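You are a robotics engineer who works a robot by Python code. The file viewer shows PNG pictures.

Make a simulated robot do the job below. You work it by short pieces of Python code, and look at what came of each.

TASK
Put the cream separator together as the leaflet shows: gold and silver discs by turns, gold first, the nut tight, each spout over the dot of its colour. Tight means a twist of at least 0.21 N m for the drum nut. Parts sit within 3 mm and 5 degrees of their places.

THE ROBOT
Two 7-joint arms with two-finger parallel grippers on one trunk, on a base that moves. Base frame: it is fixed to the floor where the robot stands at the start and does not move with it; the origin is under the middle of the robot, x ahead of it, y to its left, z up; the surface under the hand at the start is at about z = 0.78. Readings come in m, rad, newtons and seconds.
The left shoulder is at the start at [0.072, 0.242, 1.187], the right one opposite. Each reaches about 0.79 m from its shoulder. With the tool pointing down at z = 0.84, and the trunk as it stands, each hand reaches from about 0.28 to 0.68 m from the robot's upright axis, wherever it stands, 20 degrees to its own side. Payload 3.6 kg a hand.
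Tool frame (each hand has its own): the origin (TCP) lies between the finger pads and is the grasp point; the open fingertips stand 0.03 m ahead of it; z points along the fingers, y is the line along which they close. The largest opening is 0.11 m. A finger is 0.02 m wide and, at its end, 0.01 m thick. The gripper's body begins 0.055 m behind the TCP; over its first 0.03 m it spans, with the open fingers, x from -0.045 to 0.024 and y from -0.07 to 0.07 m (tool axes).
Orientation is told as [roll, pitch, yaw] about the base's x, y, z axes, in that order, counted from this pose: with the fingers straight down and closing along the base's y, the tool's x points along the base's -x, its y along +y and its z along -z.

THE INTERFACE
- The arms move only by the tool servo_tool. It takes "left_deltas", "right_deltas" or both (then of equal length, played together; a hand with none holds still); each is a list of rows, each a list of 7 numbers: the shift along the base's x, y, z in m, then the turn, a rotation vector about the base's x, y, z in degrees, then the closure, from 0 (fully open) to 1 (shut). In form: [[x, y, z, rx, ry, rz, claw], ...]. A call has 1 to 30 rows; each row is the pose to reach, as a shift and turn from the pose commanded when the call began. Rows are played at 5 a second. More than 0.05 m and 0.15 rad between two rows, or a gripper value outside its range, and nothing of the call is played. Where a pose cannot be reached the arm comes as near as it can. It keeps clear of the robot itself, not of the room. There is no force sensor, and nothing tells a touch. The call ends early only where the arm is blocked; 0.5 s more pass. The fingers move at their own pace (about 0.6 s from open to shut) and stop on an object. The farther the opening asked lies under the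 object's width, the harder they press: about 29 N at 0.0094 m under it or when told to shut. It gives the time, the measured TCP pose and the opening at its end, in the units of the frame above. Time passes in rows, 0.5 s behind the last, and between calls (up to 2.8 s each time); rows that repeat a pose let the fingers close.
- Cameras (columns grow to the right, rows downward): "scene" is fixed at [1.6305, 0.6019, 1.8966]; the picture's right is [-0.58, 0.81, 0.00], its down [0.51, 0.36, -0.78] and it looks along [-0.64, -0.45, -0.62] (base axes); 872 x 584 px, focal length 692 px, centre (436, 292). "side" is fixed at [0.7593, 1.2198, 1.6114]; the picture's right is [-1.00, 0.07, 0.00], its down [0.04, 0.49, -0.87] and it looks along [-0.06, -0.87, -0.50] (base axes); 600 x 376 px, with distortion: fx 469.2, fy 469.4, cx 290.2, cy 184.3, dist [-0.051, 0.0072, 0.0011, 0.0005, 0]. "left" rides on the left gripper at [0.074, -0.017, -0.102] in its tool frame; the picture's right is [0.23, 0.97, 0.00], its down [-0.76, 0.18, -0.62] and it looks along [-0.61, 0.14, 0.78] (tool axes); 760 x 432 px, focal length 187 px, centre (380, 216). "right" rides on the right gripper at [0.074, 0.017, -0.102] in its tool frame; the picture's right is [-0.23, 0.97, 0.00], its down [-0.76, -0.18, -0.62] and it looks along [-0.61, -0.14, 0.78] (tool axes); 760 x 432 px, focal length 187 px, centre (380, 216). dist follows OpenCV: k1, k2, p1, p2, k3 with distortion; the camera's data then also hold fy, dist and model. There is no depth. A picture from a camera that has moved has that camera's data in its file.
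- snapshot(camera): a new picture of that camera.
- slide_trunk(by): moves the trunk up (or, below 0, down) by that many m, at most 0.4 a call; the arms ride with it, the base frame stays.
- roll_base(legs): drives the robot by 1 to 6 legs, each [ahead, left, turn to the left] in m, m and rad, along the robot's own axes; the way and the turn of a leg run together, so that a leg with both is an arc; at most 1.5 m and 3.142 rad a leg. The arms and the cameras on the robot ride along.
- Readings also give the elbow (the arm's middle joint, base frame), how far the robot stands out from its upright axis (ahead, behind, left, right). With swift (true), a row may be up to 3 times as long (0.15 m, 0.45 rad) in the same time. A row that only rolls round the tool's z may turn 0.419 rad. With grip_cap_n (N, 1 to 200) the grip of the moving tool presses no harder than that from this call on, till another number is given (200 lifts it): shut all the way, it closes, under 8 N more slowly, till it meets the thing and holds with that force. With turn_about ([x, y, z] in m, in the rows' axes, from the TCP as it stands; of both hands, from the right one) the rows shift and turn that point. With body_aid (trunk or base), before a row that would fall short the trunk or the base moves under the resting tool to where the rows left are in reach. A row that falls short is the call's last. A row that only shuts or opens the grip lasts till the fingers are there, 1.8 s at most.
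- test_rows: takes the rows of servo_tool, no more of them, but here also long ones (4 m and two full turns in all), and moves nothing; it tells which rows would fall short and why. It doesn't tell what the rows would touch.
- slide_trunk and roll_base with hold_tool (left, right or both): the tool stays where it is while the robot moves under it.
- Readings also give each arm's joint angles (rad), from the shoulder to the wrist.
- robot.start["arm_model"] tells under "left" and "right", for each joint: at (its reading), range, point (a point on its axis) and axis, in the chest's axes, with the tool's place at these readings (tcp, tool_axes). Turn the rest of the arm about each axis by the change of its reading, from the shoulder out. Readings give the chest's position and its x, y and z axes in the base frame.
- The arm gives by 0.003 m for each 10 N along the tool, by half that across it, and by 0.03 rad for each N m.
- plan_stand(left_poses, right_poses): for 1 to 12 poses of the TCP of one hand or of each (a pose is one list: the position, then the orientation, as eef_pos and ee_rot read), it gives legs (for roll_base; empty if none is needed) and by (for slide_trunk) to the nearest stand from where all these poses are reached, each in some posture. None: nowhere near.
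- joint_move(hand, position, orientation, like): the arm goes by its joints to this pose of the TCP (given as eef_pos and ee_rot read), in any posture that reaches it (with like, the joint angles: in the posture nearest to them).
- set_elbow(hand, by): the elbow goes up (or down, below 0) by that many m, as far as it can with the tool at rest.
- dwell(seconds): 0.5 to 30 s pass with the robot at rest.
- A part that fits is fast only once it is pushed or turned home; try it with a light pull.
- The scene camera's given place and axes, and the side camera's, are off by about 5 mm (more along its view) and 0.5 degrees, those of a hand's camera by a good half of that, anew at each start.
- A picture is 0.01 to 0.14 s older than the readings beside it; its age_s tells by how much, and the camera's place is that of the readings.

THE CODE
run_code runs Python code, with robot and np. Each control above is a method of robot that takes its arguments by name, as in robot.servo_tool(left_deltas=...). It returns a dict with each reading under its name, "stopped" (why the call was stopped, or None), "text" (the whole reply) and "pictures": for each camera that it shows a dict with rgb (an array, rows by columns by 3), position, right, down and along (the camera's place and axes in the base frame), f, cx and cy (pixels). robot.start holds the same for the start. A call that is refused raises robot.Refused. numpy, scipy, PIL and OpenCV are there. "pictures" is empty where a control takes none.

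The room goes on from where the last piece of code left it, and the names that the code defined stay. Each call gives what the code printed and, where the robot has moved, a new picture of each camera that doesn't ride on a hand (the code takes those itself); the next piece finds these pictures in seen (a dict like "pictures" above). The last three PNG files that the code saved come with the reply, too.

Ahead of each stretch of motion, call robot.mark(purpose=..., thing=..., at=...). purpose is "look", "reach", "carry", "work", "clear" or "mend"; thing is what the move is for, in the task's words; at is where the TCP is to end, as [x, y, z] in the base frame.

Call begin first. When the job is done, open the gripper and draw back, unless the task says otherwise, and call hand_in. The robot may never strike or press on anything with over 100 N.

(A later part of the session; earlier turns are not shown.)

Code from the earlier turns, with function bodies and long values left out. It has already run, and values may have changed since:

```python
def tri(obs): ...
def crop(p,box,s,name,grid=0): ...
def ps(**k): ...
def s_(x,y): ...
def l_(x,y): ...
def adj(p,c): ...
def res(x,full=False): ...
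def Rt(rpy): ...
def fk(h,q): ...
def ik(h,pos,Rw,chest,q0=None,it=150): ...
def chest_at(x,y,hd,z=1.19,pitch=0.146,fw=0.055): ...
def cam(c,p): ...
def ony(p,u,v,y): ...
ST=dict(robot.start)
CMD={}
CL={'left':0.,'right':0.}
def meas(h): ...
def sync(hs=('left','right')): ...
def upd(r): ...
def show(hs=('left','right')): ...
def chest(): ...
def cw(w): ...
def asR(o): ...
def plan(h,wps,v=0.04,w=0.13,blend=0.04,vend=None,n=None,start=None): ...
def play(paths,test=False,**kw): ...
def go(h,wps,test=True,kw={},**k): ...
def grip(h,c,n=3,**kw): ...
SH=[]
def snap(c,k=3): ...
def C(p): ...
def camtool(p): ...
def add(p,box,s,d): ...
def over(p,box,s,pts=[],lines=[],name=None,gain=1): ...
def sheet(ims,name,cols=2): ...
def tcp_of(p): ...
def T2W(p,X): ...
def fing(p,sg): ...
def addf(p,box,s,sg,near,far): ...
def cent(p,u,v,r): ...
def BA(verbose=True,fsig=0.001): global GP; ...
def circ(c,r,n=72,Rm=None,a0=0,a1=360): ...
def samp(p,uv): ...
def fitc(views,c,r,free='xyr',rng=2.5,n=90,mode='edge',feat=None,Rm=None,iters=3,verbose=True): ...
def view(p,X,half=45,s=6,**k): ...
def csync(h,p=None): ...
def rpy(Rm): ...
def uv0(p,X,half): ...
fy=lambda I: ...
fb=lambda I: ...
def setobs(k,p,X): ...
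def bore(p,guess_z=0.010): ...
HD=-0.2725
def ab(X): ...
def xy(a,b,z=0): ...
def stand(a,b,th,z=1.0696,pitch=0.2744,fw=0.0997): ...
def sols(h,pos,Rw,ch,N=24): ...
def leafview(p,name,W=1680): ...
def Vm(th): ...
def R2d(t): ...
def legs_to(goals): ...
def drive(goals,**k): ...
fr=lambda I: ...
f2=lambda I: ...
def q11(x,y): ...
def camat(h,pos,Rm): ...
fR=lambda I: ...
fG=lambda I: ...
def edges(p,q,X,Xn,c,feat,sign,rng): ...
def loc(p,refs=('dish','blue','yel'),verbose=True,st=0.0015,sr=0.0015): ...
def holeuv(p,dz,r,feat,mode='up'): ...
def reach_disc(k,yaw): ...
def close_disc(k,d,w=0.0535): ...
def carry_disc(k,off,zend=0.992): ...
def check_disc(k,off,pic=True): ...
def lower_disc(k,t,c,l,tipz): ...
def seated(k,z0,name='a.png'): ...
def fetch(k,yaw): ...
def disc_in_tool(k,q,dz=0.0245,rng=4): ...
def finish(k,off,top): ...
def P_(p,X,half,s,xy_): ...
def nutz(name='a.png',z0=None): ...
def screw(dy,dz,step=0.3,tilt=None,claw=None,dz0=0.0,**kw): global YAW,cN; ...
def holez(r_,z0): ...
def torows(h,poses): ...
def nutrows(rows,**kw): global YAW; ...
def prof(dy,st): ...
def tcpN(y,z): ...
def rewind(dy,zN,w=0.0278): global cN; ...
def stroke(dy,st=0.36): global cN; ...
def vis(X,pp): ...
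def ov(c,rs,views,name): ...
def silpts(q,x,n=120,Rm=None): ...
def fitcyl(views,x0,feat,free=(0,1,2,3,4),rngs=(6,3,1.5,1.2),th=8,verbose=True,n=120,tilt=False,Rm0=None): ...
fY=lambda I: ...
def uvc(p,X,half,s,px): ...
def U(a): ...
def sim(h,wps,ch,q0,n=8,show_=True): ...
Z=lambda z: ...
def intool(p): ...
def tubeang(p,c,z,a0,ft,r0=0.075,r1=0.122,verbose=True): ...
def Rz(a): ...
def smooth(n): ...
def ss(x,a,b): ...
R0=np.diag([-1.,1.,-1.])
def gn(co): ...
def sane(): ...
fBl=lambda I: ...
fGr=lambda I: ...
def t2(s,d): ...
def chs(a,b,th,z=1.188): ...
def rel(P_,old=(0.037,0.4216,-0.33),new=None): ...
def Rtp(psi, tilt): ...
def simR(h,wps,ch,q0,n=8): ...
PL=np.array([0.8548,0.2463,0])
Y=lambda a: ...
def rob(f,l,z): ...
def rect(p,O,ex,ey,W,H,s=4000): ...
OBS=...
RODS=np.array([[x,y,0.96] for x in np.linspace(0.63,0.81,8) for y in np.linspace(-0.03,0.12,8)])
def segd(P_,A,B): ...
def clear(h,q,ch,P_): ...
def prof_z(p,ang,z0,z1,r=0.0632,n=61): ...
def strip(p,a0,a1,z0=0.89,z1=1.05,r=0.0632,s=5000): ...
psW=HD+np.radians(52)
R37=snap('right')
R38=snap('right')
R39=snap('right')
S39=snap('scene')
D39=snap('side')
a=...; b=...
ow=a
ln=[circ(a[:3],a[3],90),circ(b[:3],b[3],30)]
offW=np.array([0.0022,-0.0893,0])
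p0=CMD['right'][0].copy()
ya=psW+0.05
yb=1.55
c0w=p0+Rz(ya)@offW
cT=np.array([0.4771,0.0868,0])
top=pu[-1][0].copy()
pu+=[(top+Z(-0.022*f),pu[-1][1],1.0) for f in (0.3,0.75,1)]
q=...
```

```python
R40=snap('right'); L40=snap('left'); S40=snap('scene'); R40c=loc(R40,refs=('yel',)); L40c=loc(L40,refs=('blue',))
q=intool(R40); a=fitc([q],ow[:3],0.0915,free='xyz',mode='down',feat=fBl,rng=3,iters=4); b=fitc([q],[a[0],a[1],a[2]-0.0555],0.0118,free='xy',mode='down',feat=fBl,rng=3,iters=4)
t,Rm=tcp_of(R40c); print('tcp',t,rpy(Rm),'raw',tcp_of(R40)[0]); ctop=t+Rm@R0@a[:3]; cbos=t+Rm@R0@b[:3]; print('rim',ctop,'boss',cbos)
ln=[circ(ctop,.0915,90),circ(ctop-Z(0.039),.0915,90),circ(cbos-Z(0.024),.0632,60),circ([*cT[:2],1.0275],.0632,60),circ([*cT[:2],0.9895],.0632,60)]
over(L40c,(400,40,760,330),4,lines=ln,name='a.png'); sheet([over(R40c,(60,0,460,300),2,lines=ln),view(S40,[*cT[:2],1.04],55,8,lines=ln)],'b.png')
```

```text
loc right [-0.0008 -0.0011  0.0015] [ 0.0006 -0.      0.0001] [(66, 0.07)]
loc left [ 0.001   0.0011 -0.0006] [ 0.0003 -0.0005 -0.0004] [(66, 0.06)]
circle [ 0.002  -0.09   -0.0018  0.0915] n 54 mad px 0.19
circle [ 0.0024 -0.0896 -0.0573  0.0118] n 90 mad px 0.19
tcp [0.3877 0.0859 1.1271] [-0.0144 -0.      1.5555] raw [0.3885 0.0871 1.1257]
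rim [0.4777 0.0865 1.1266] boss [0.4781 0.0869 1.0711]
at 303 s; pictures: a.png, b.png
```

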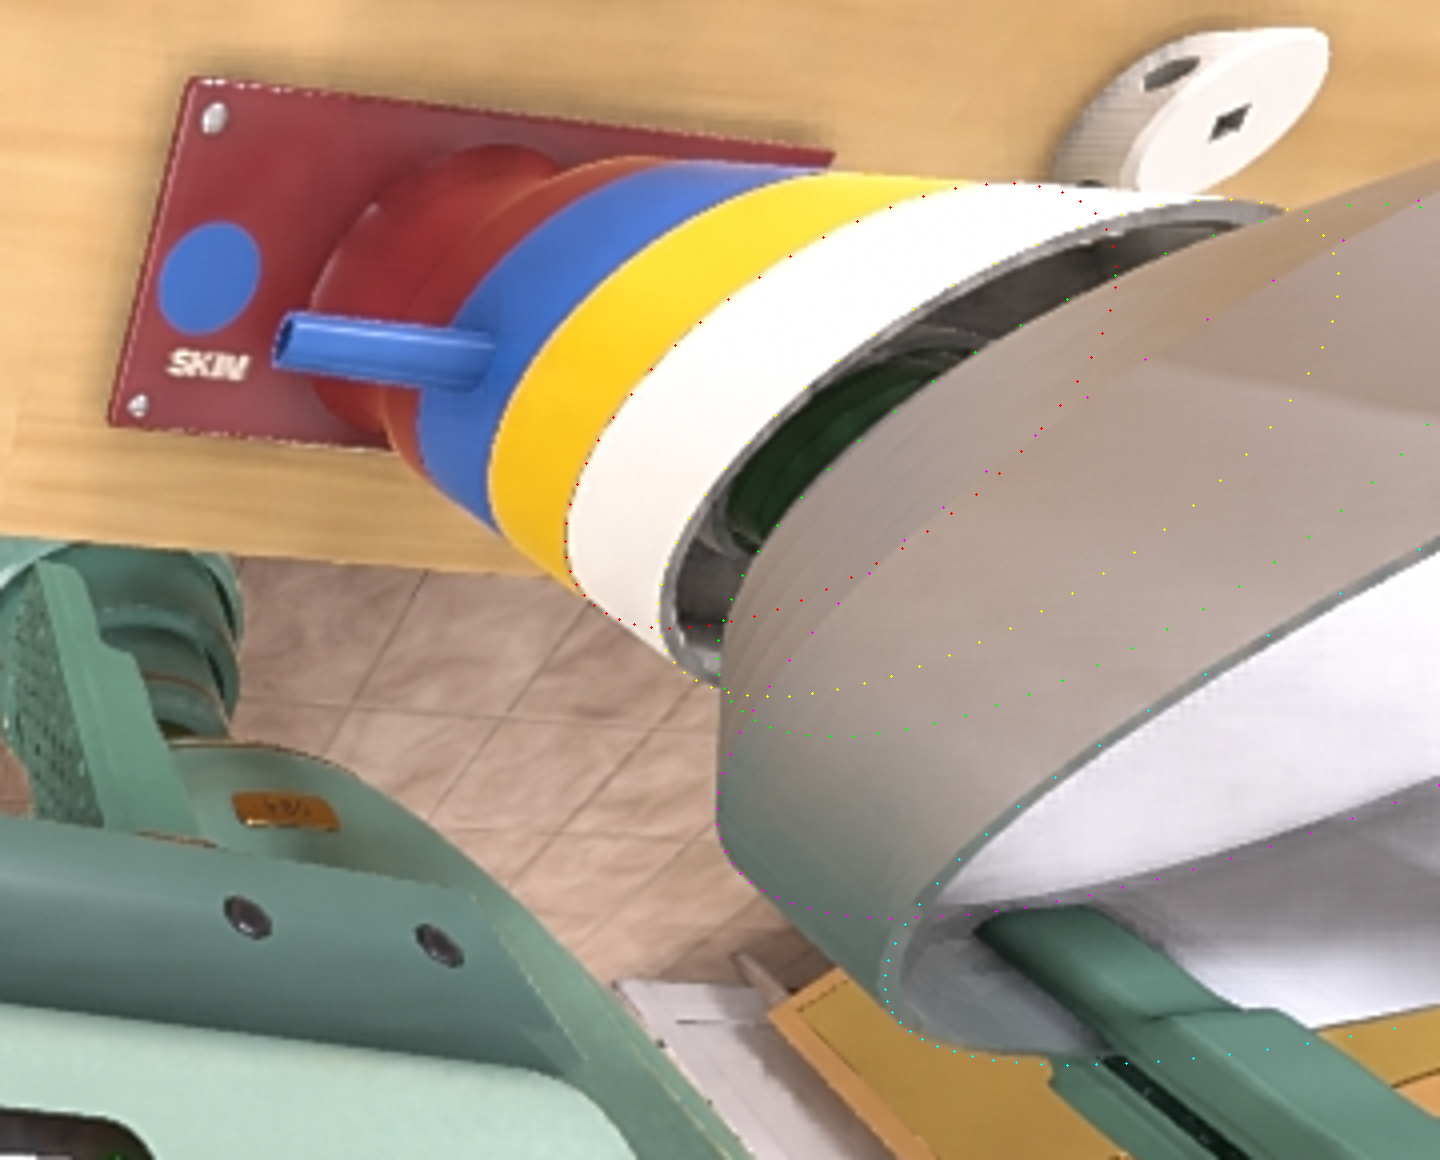

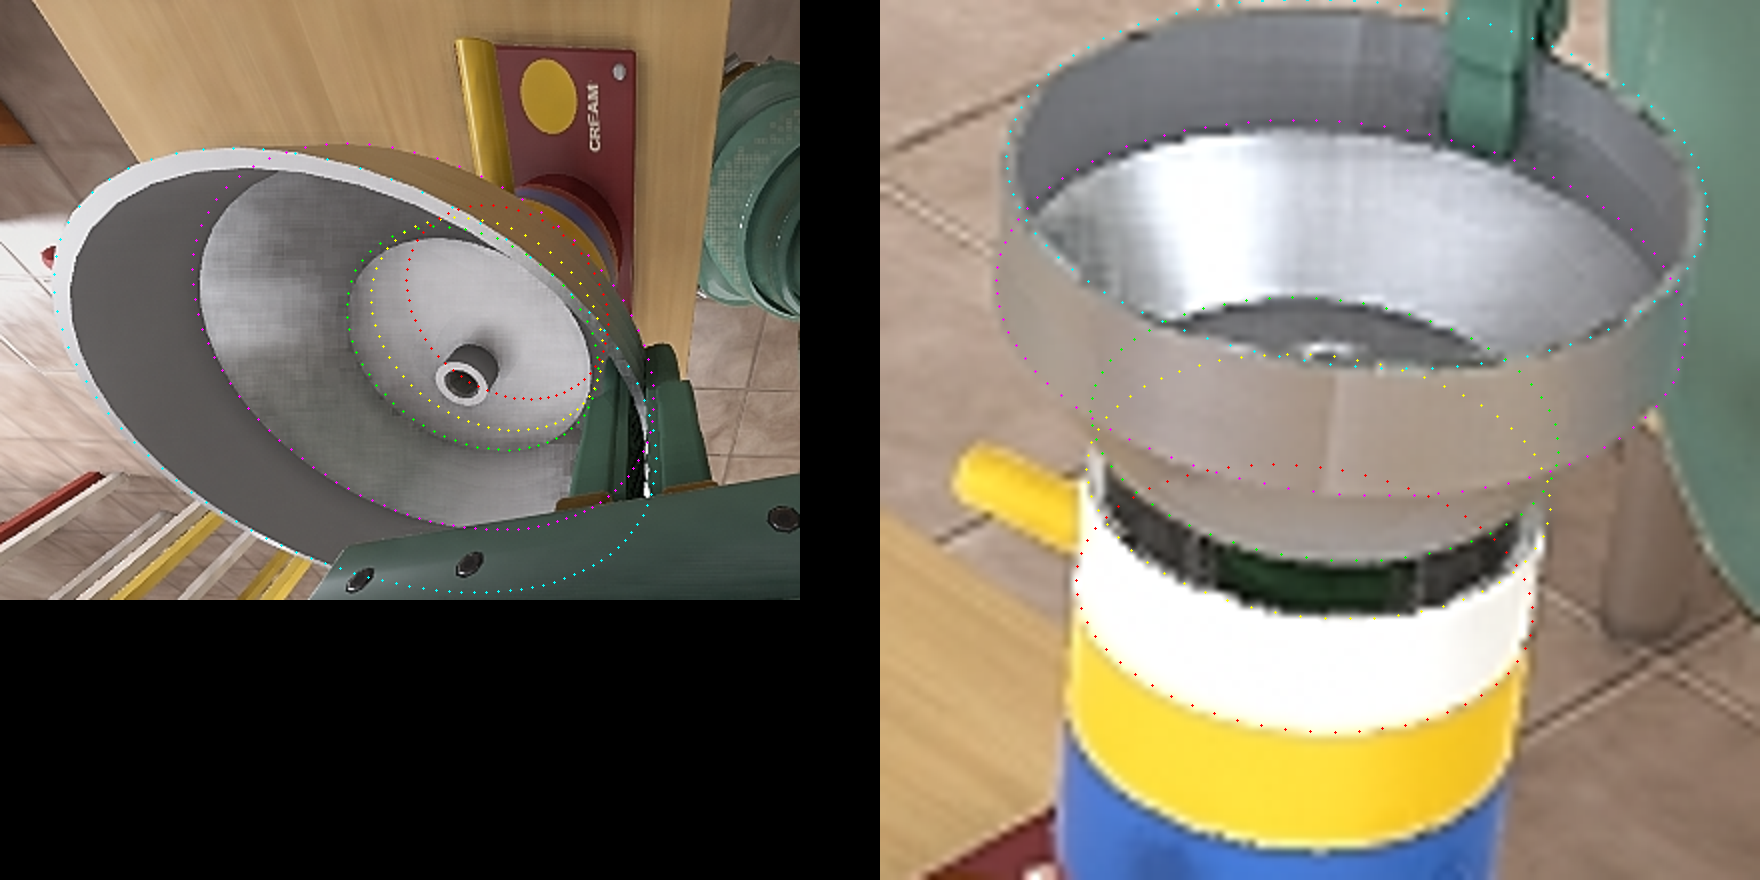

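```python
sane(); p0,Ro=CMD['right']; p0=p0+np.array([-0.0007,0.0,0])
pr=[(p0-Z(d),Ro,1.0) for d in (0.004,0.009,0.0135,0.0175,0.020)]
robot.mark(purpose='carry',thing='bowl',at=[float(x) for x in pr[-1][0]]); play({'right':pr}); show(['right'])
```

```text
right [0.3871, 0.0864, 1.1053] [-0.013, 0.0, 1.553] w 0.0038 err mm [ 0.  -0.1 -0.7] q [1.723, 0.335, -1.192, 2.208, -2.243, 2.386, 2.325]
at 304 s; pictures: scene, side
```

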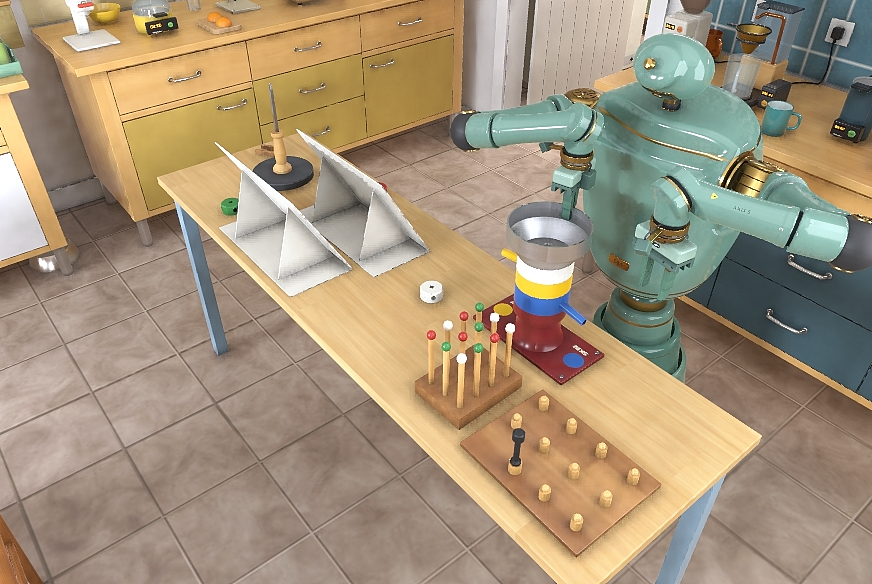

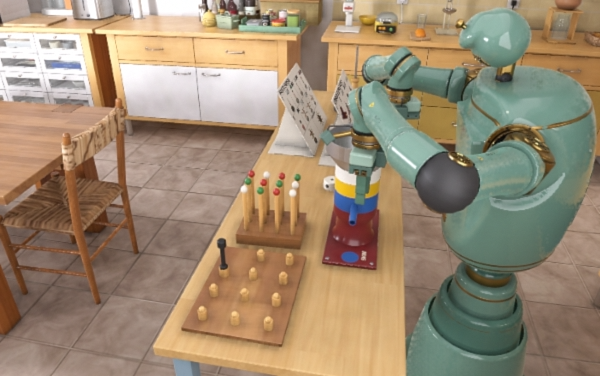

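```python
R41=snap('right'); L41=snap('left'); S41=snap('scene'); D41=snap('side'); R41c=loc(R41,refs=('yel',)); L41c=loc(L41,refs=('blue',))
q=intool(R41); a=fitc([q],ow[:3],0.0915,free='xyz',mode='down',feat=fBl,rng=3,iters=4); b=fitc([q],[a[0],a[1],a[2]-0.0555],0.0118,free='xy',mode='down',feat=fBl,rng=3,iters=4)
t,Rm=tcp_of(R41c); print('tcp',t,rpy(Rm),'raw',tcp_of(R41)[0],'cmd',CMD['right'][0]); ctop=t+Rm@R0@a[:3]; cbos=t+Rm@R0@b[:3]; print('rim',ctop,'boss',cbos)
ln=[circ(ctop,.0915,90),circ([*cT[:2],1.0275],.0632,60)]
sheet([over(L41c,(500,50,760,310),3,lines=ln),view(S41,[*cT[:2],1.04],55,7,lines=ln)],'a.png')
for i,v in enumerate(SH):
    if 'name' in v:
        r=vis([*PL[:2],0.86],v)
        if r and r[0]>1000: print(i,v['name'],r,np.round(v['position'],2))
```

```text
loc right [-0.0007 -0.0016  0.0016] [ 0.0008 -0.0001  0.0001] [(66, 0.07)]
loc left [ 0.001   0.001  -0.0003] [ 0.0004 -0.0004 -0.0004] [(66, 0.07)]
circle [ 0.002  -0.09   -0.0019  0.0915] n 52 mad px 0.14
circle [ 0.0024 -0.0896 -0.0573  0.0118] n 90 mad px 0.24
tcp [0.3872 0.0862 1.1077] [-0.0132  0.0012  1.5533] raw [0.3879 0.0878 1.1062] cmd [0.3871 0.0865 1.106 ]
rim [0.4772 0.0866 1.1071] boss [0.4776 0.0869 1.0516]
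46 left (1222, 201, 278) [0.84 0.45 0.95]
47 left (1229, 201, 277) [0.84 0.44 0.94]
53 left (1035, 520, 321) [0.62 0.26 0.93]
54 left (1031, 520, 321) [0.62 0.26 0.93]
67 left (1205, 381, 304) [0.71 0.29 0.93]
68 left (1203, 382, 303) [0.71 0.29 0.93]
83 left (1105, 332, 317) [0.74 0.39 0.93]
84 left (1105, 333, 317) [0.74 0.39 0.93]
104 left (1397, 528, 275) [0.7  0.24 0.93]
105 left (1395, 527, 275) [0.7  0.24 0.93]
111 left (1196, 311, 263) [0.84 0.39 0.95]
112 left (1194, 313, 266) [0.84 0.39 0.95]
124 left (1771, 408, 137) [0.84 0.28 0.97]
126 left (2556, 427, 164) [0.84 0.28 0.93]
130 left (2556, 427, 164) [0.84 0.28 0.93]
132 left (2498, 422, 161) [0.84 0.28 0.93]
at 304 s; pictures: a.png
```

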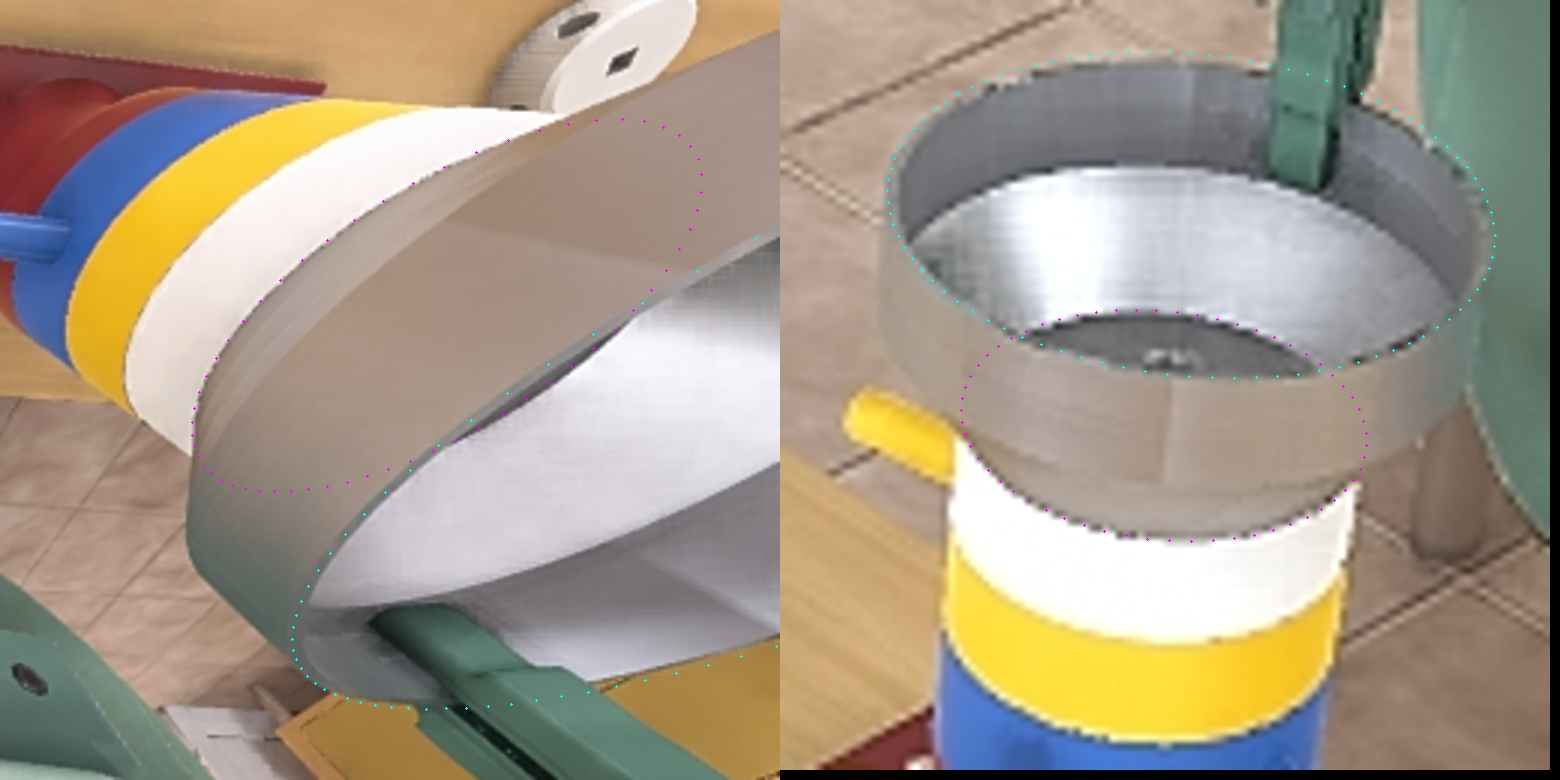

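```python
lp=[circ([*PL[:2],0.9015],0.012,24),circ([*PL[:2],0.884],0.012,24),circ([*PL[:2],0.816],0.0105,24),circ([*PL[:2],0.793],0.0105,24)]
sheet([view(SH[124],[*PL[:2],0.86],110,3,lines=lp,gain=1.5),view(SH[111],[*PL[:2],0.85],66,5,lines=lp,gain=1.5),view(SH[104],[*PL[:2],0.85],82,4,lines=lp,gain=1.5),view(SH[130],[*PL[:2],0.86],165,2,lines=lp,gain=1.5),view(S41,[*PL[:2],0.85],33,10,lines=lp,gain=1.3),view(D41,[*PL[:2],0.85],27,12,lines=lp,gain=1.3)],'a.png',cols=3)
```

```text
at 304 s; pictures: a.png
```

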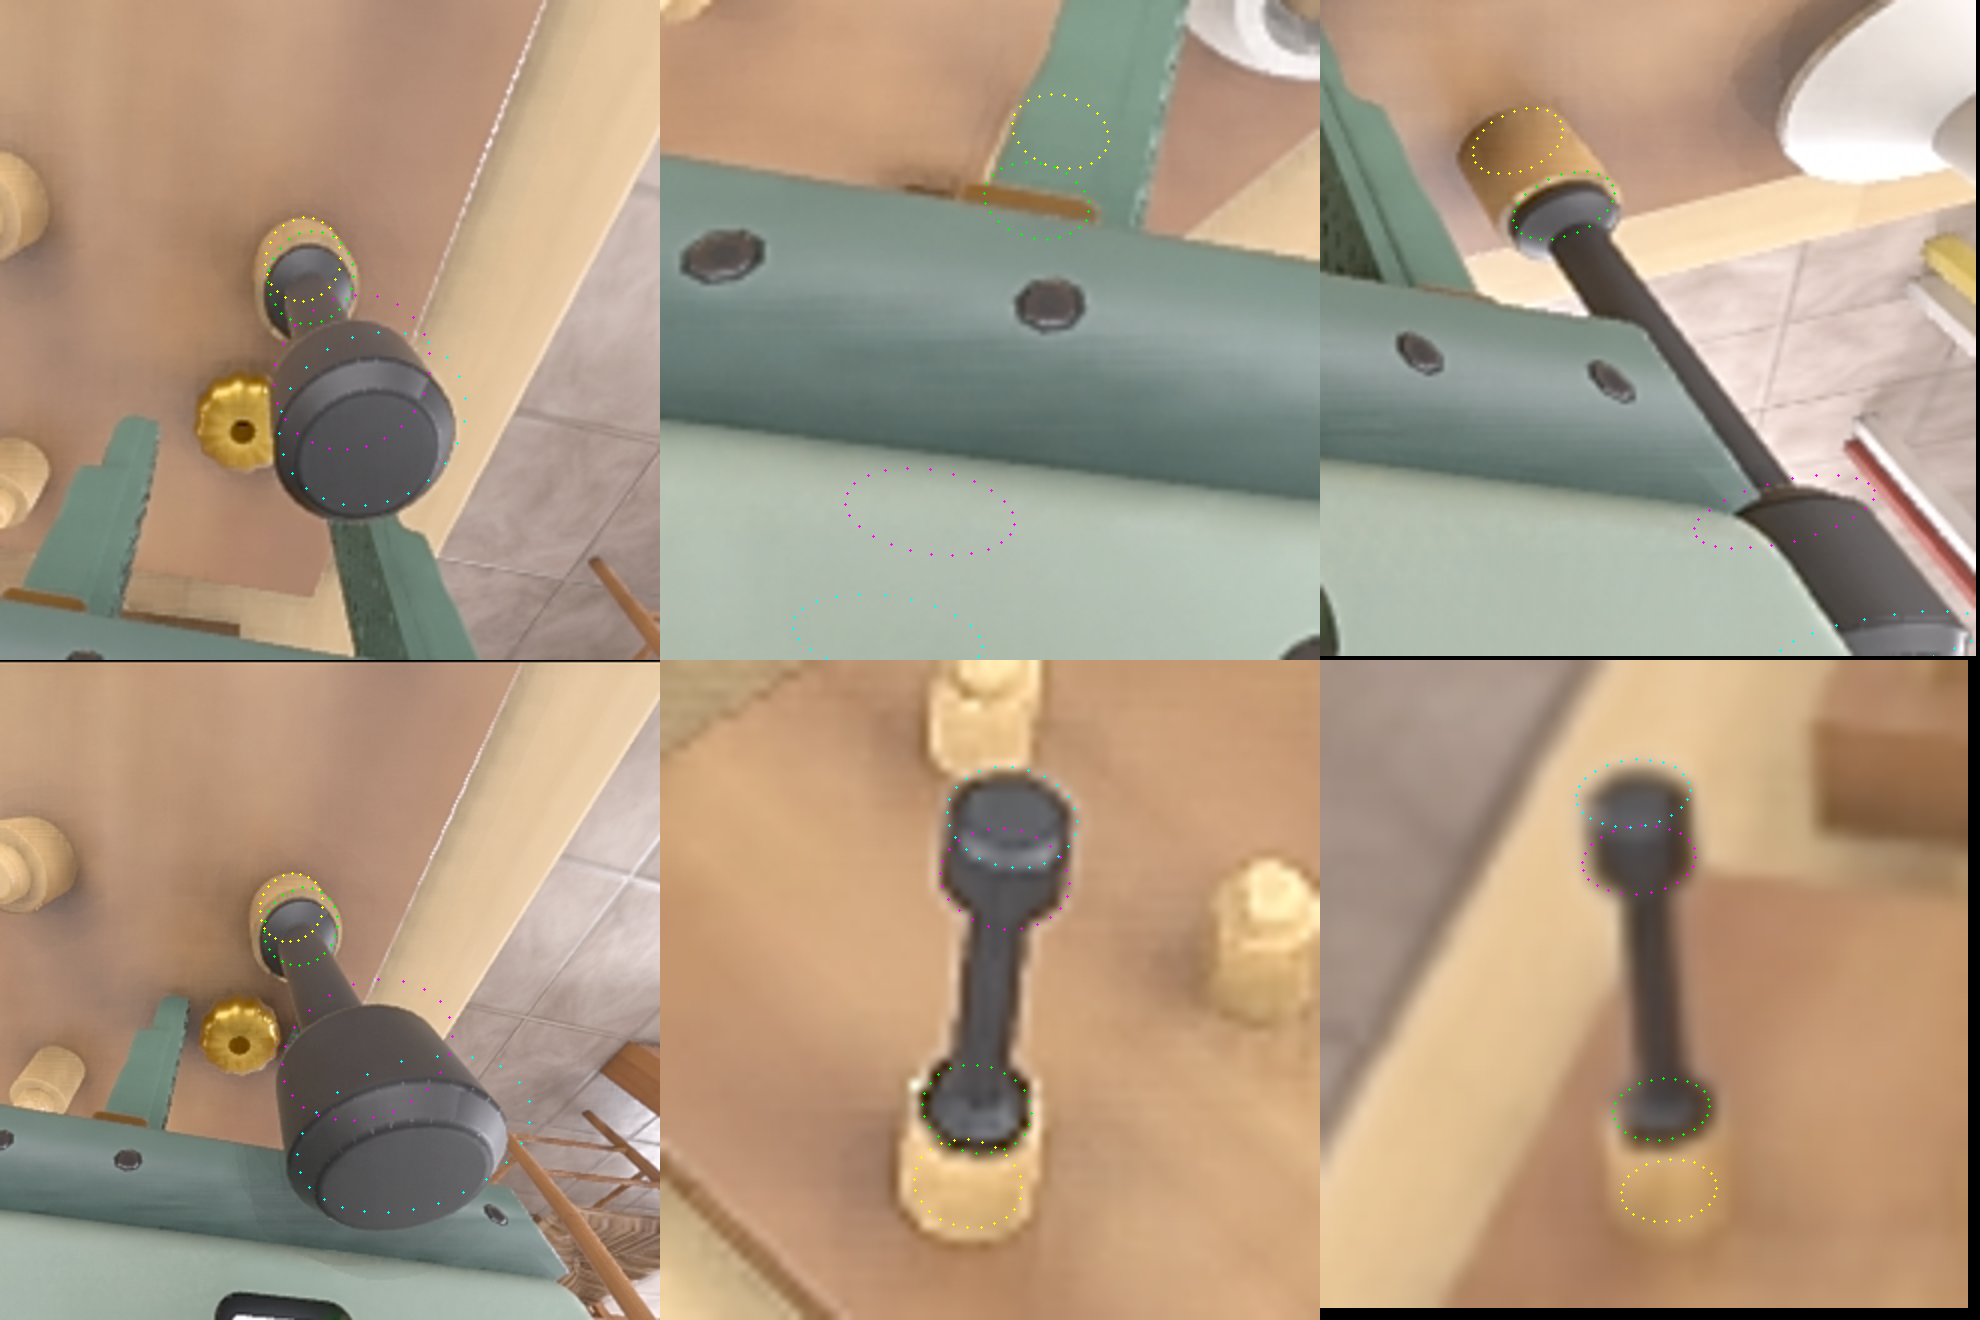

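```python
csync('left'); sane(); p0,Ro=CMD['right']; p0=p0.copy()
rel_=[(p0,Ro,cw(0.016))]*2+[(p0+Z(0.015),Ro,cw(0.016)),(p0+Z(0.04),Ro,cw(0.016))]
RG=Rtp(HD+np.pi,-0.5); zg=RG[:,2]; gPl=PL+Z(0.891); print(zg)
pl=plan('left',[(gPl-0.065*zg+Z(0.01),RG,cw(0.05))],v=0.035)
pr=plan('right',[(p0+Z(0.06),1.6,cw(0.02)),([0.351,-0.081,1.17],2.5,cw(0.04))],start=rel_[-1],blend=0.02,n=len(pl))
print(len(pl)); 
assert play({'right':rel_+pr,'left':[(*CMD['left'],CL['left'])]*4+pl+[(gPl,RG,0.6)]},test=True)
robot.mark(purpose='clear',thing='bowl',at=[float(x) for x in rel_[-1][0]]); play({'right':rel_})
robot.mark(purpose='reach',thing='black plug',at=[float(x) for x in pl[-1][0]]); play({'right':pr,'left':pl}); show()
```

```text
[ 0.4617 -0.129  -0.8776]
12
test: every row is in reach
left [0.8242, 0.2566, 0.9564] [-0.003, 0.497, 2.868] w 0.0498 err mm [-0.6  1.9 -1.6] q [1.564, 0.541, -1.515, 1.185, 1.501, -1.314, -2.046]
right [0.3506, -0.0803, 1.1699] [0.005, -0.003, 2.499] w 0.0397 err mm [-0.4  0.7 -0.1] q [2.039, 0.979, -1.255, 2.276, -1.939, 2.4, 0.871]
at 308 s; pictures: scene, side
```

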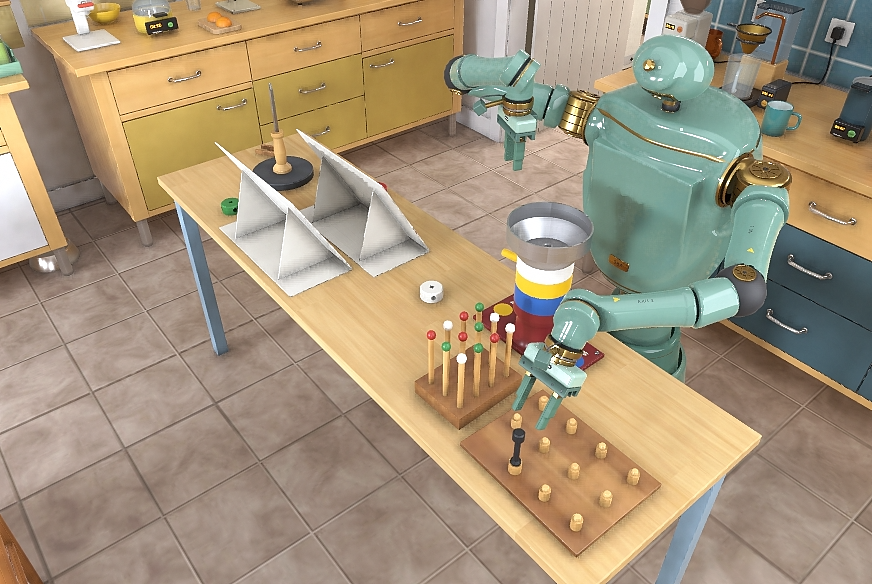

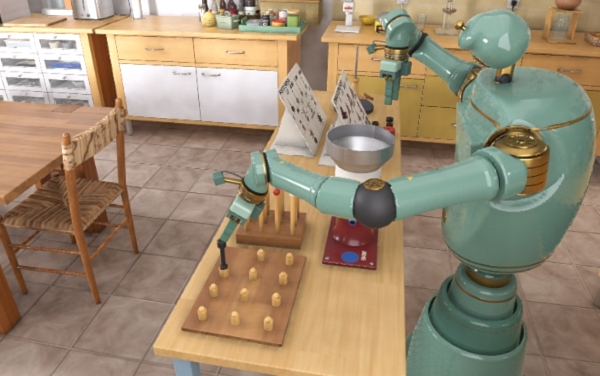

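```python
L42=snap('left'); R42=snap('right'); S42=snap('scene'); D42=snap('side'); R42c=loc(R42,refs=('yel',))
print(tcp_of(L42)[0],rpy(tcp_of(L42)[1]),CMD['left'][0])
fK=lambda I:-I[...,0]
kn=fitcyl([L42,SH[124],SH[130],S42,D42],[*PL[:2],0.899,0.884,0.011],fK,rngs=(4,2,1.2),th=5)
kn1=fitcyl([L42],kn[:5],fK,free=(0,1),rngs=(4,2,1.2),th=5)
co=fitc([L42,SH[124],SH[104],S42],[*PL[:2],0.818],0.0105,free='xyzr',mode='up',feat=fR,rng=2.5)
rim=fitc([R42c,S42],[*cT[:2],1.1068],0.0915,free='xyz',mode='edge',rng=1.5); bs=fitc([R42c],[*rim[:2],1.0513],0.0118,free='xy',mode='down',feat=fBl,rng=2.5)
lp=[circ(kn1[:3],kn[4],24),circ([*kn1[:2],kn[3]],kn[4],24),circ(co[:3],co[3],24),fing(L42,1),fing(L42,-1)]
sheet([view(L42,[*PL[:2],0.88],75,6,lines=lp,gain=1.4),over(R42c,(100,50,400,320),3,lines=[circ(rim[:3],0.0915,90),circ(bs[:3],bs[3],24),circ([*cT[:2],1.0275],.0632,60)])],'a.png')
```

```text
loc right [ 0.0012 -0.0014  0.0007] [ 0.0008 -0.0002  0.0001] [(66, 0.07)]
[0.8239 0.2543 0.9585] [-0.0054  0.4976  2.8683] [0.8248 0.2547 0.958 ]
cyl [0.8541 0.2432 0.8986 0.8847 0.012  0.     0.    ] [(115, 0.1), (75, 0.33), (56, 0.26), (82, 0.6), (83, 0.71)]
cyl [0.8541 0.2431 0.8986 0.8847 0.012  0.     0.    ] [(115, 0.12)]
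circle [0.8535 0.2443 0.8187 0.0106] n 227 mad px 0.24
circle [0.4776 0.086  1.1064 0.0915] n 160 mad px 0.26
circle [0.4775 0.0853 1.0513 0.0118] n 90 mad px 0.13
at 308 s; pictures: a.png
```

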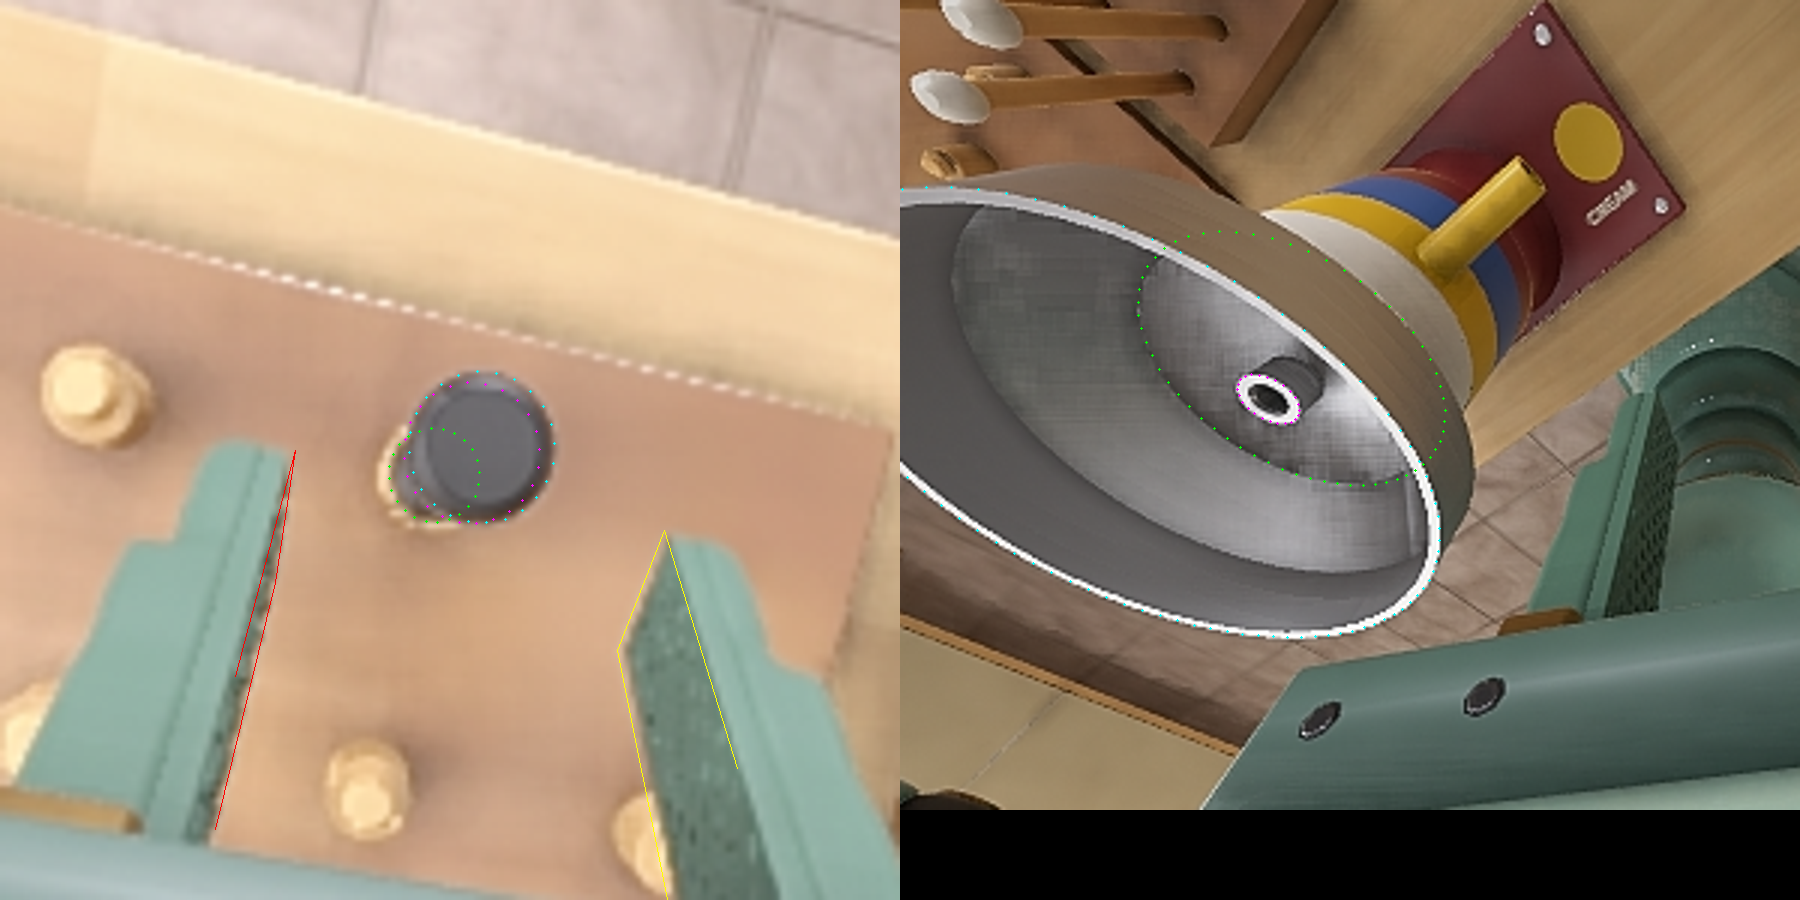

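```python
sane(); KN=np.array([0.8548,0.2435,0.8915]); gPl=KN-0.004*zg
pl=plan('left',[(gPl,RG,cw(0.036))],v=0.02,n=6); pl+=[pl[-1],(gPl,RG,cw(0.026)),(gPl,RG,cw(0.016)),(gPl,RG,cw(0.016))]
robot.mark(purpose='reach',thing='black plug',at=[float(x) for x in gPl]); play({'left':pl}); show(['left'])
assert 0.020<ST['left_width']<0.026
L43=snap('left')
dyaw=-0.5; RP=Rz(dyaw)@RG; gH=np.array([0.4775,0.0860,0])-Rz(dyaw)@(0.004*zg)*[1,1,0]
up_=[(gPl+Z(d),RG,CL['left']) for d in (0.005,0.014,0.028,0.05)]
pu=plan('left',[(gPl+xy(-0.02,0,0.14),Rz(-0.05)@RG,None),(xy(0.60,0.36,1.235),Rz(-0.3)@RG,None),(gH+Z(1.245),RP,None),(gH+Z(1.175),RP,None)],start=up_[-1],blend=0.06,v=0.04)
for x in pu: print(ab(x[0]).round(3),(x[0][2]-0.102).round(3),np.linalg.norm((x[0]-cT)[:2]).round(3))
print(play({'left':up_+pu},test=True))
```

```text
left [0.8526, 0.2432, 0.8937] [-0.005, 0.497, 2.869] w 0.0231 err mm [-0.4 -0.8 -1.3] q [1.461, 0.375, -1.494, 0.848, 1.438, -1.136, -2.251]
[0.752 0.464] 0.86 0.404
[0.744 0.464] 0.893 0.398
[0.732 0.459] 0.929 0.386
[0.716 0.449] 0.961 0.367
[0.697 0.434] 0.991 0.343
[0.677 0.419] 1.019 0.318
[0.658 0.404] 1.048 0.293
[0.638 0.389] 1.077 0.269
[0.617 0.373] 1.104 0.243
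[0.593 0.353] 1.124 0.211
[0.565 0.329] 1.134 0.174
[0.537 0.304] 1.137 0.137
[0.509 0.278] 1.139 0.099
[0.481 0.253] 1.14 0.061
[0.453 0.228] 1.137 0.023
[0.435 0.212] 1.111 0.001
[0.435 0.212] 1.086 0.001
[0.435 0.212] 1.073 0.001
test: every row is in reach
True
at 311 s; pictures: scene, side
```

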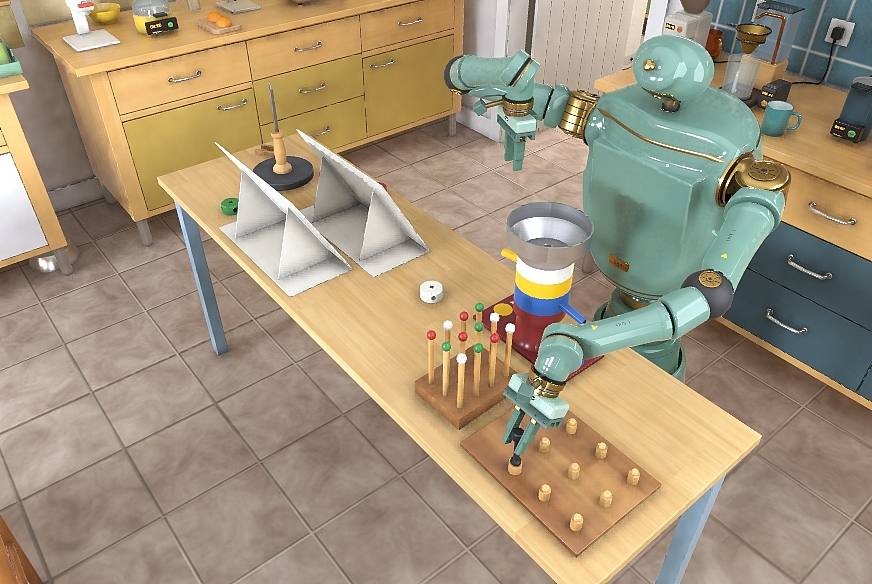

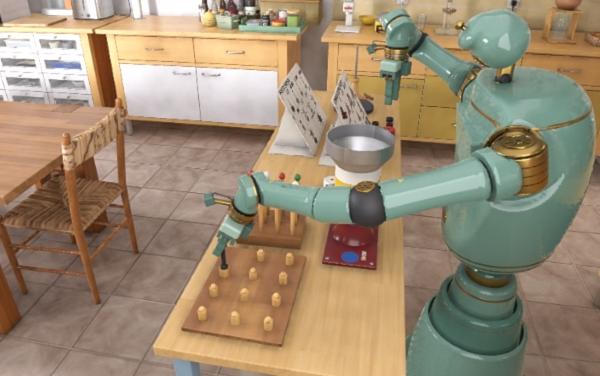

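```python
sane(); robot.mark(purpose='carry',thing='black plug',at=[float(x) for x in pu[-1][0]]); play({'left':up_+pu}); show(['left'])
```

```text
left [0.4754, 0.0881, 1.1735] [0.0, 0.498, 2.369] w 0.023 err mm [-0.7  0.8 -1.5] q [2.15, 0.298, -1.471, 2.037, 2.094, -1.717, -1.326]
at 316 s; pictures: scene, side
```

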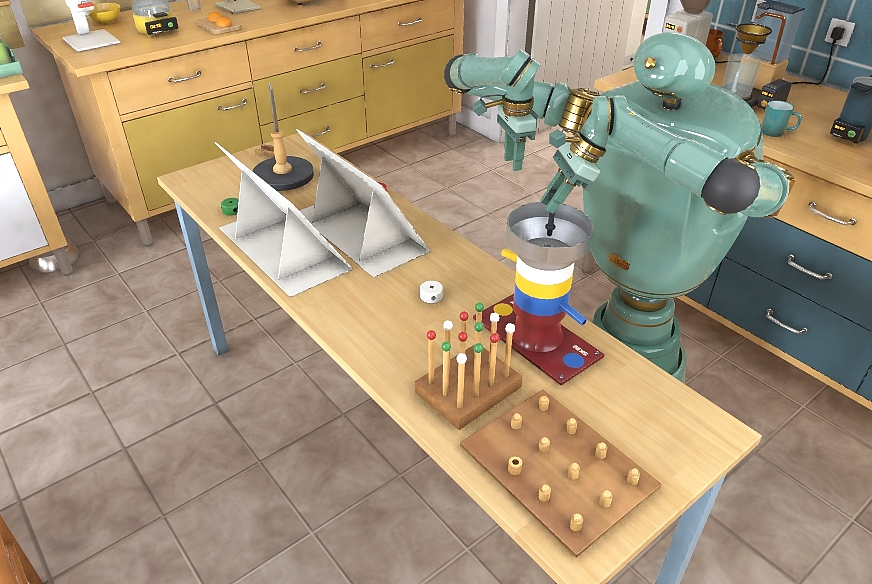

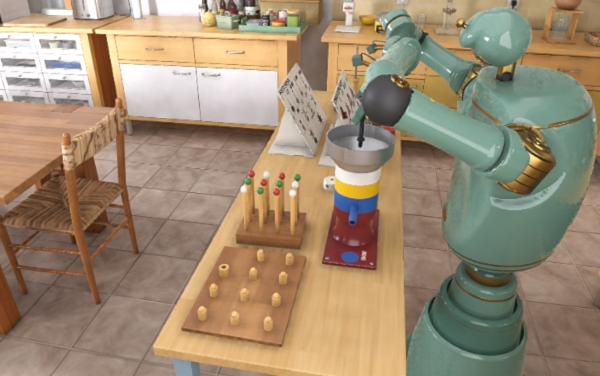

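```python
L44=snap('left'); R44=snap('right'); S44=snap('scene'); D44=snap('side'); R44c=loc(R44,refs=('yel',))
t,Rm=tcp_of(L44); print(t,rpy(Rm)); k0=t+Rm@np.array([0,0,0.004])
ax_=np.array([[0.4775,0.086,z] for z in np.arange(1.05,1.19,0.01)])
lp=[ax_,circ([0.4775,0.086,1.0513],0.0118,24),circ([0.4775,0.086,1.1064],0.0915,90)]
sheet([view(L44,[0.4775,0.086,1.10],75,6,lines=lp,gain=1.3),view(R44c,[0.4775,0.086,1.10],112,4,lines=lp,gain=1.3),view(S44,[0.4775,0.086,1.11],37,12,lines=lp),view(D44,[0.4775,0.086,1.11],30,15,lines=lp)],'a.png')
```

```text
loc right [ 0.0012 -0.0014  0.0005] [ 0.0009 -0.0002  0.0001] [(66, 0.07)]
[0.4741 0.0864 1.1745] [0.0031 0.4998 2.3707]
at 316 s; pictures: a.png
```

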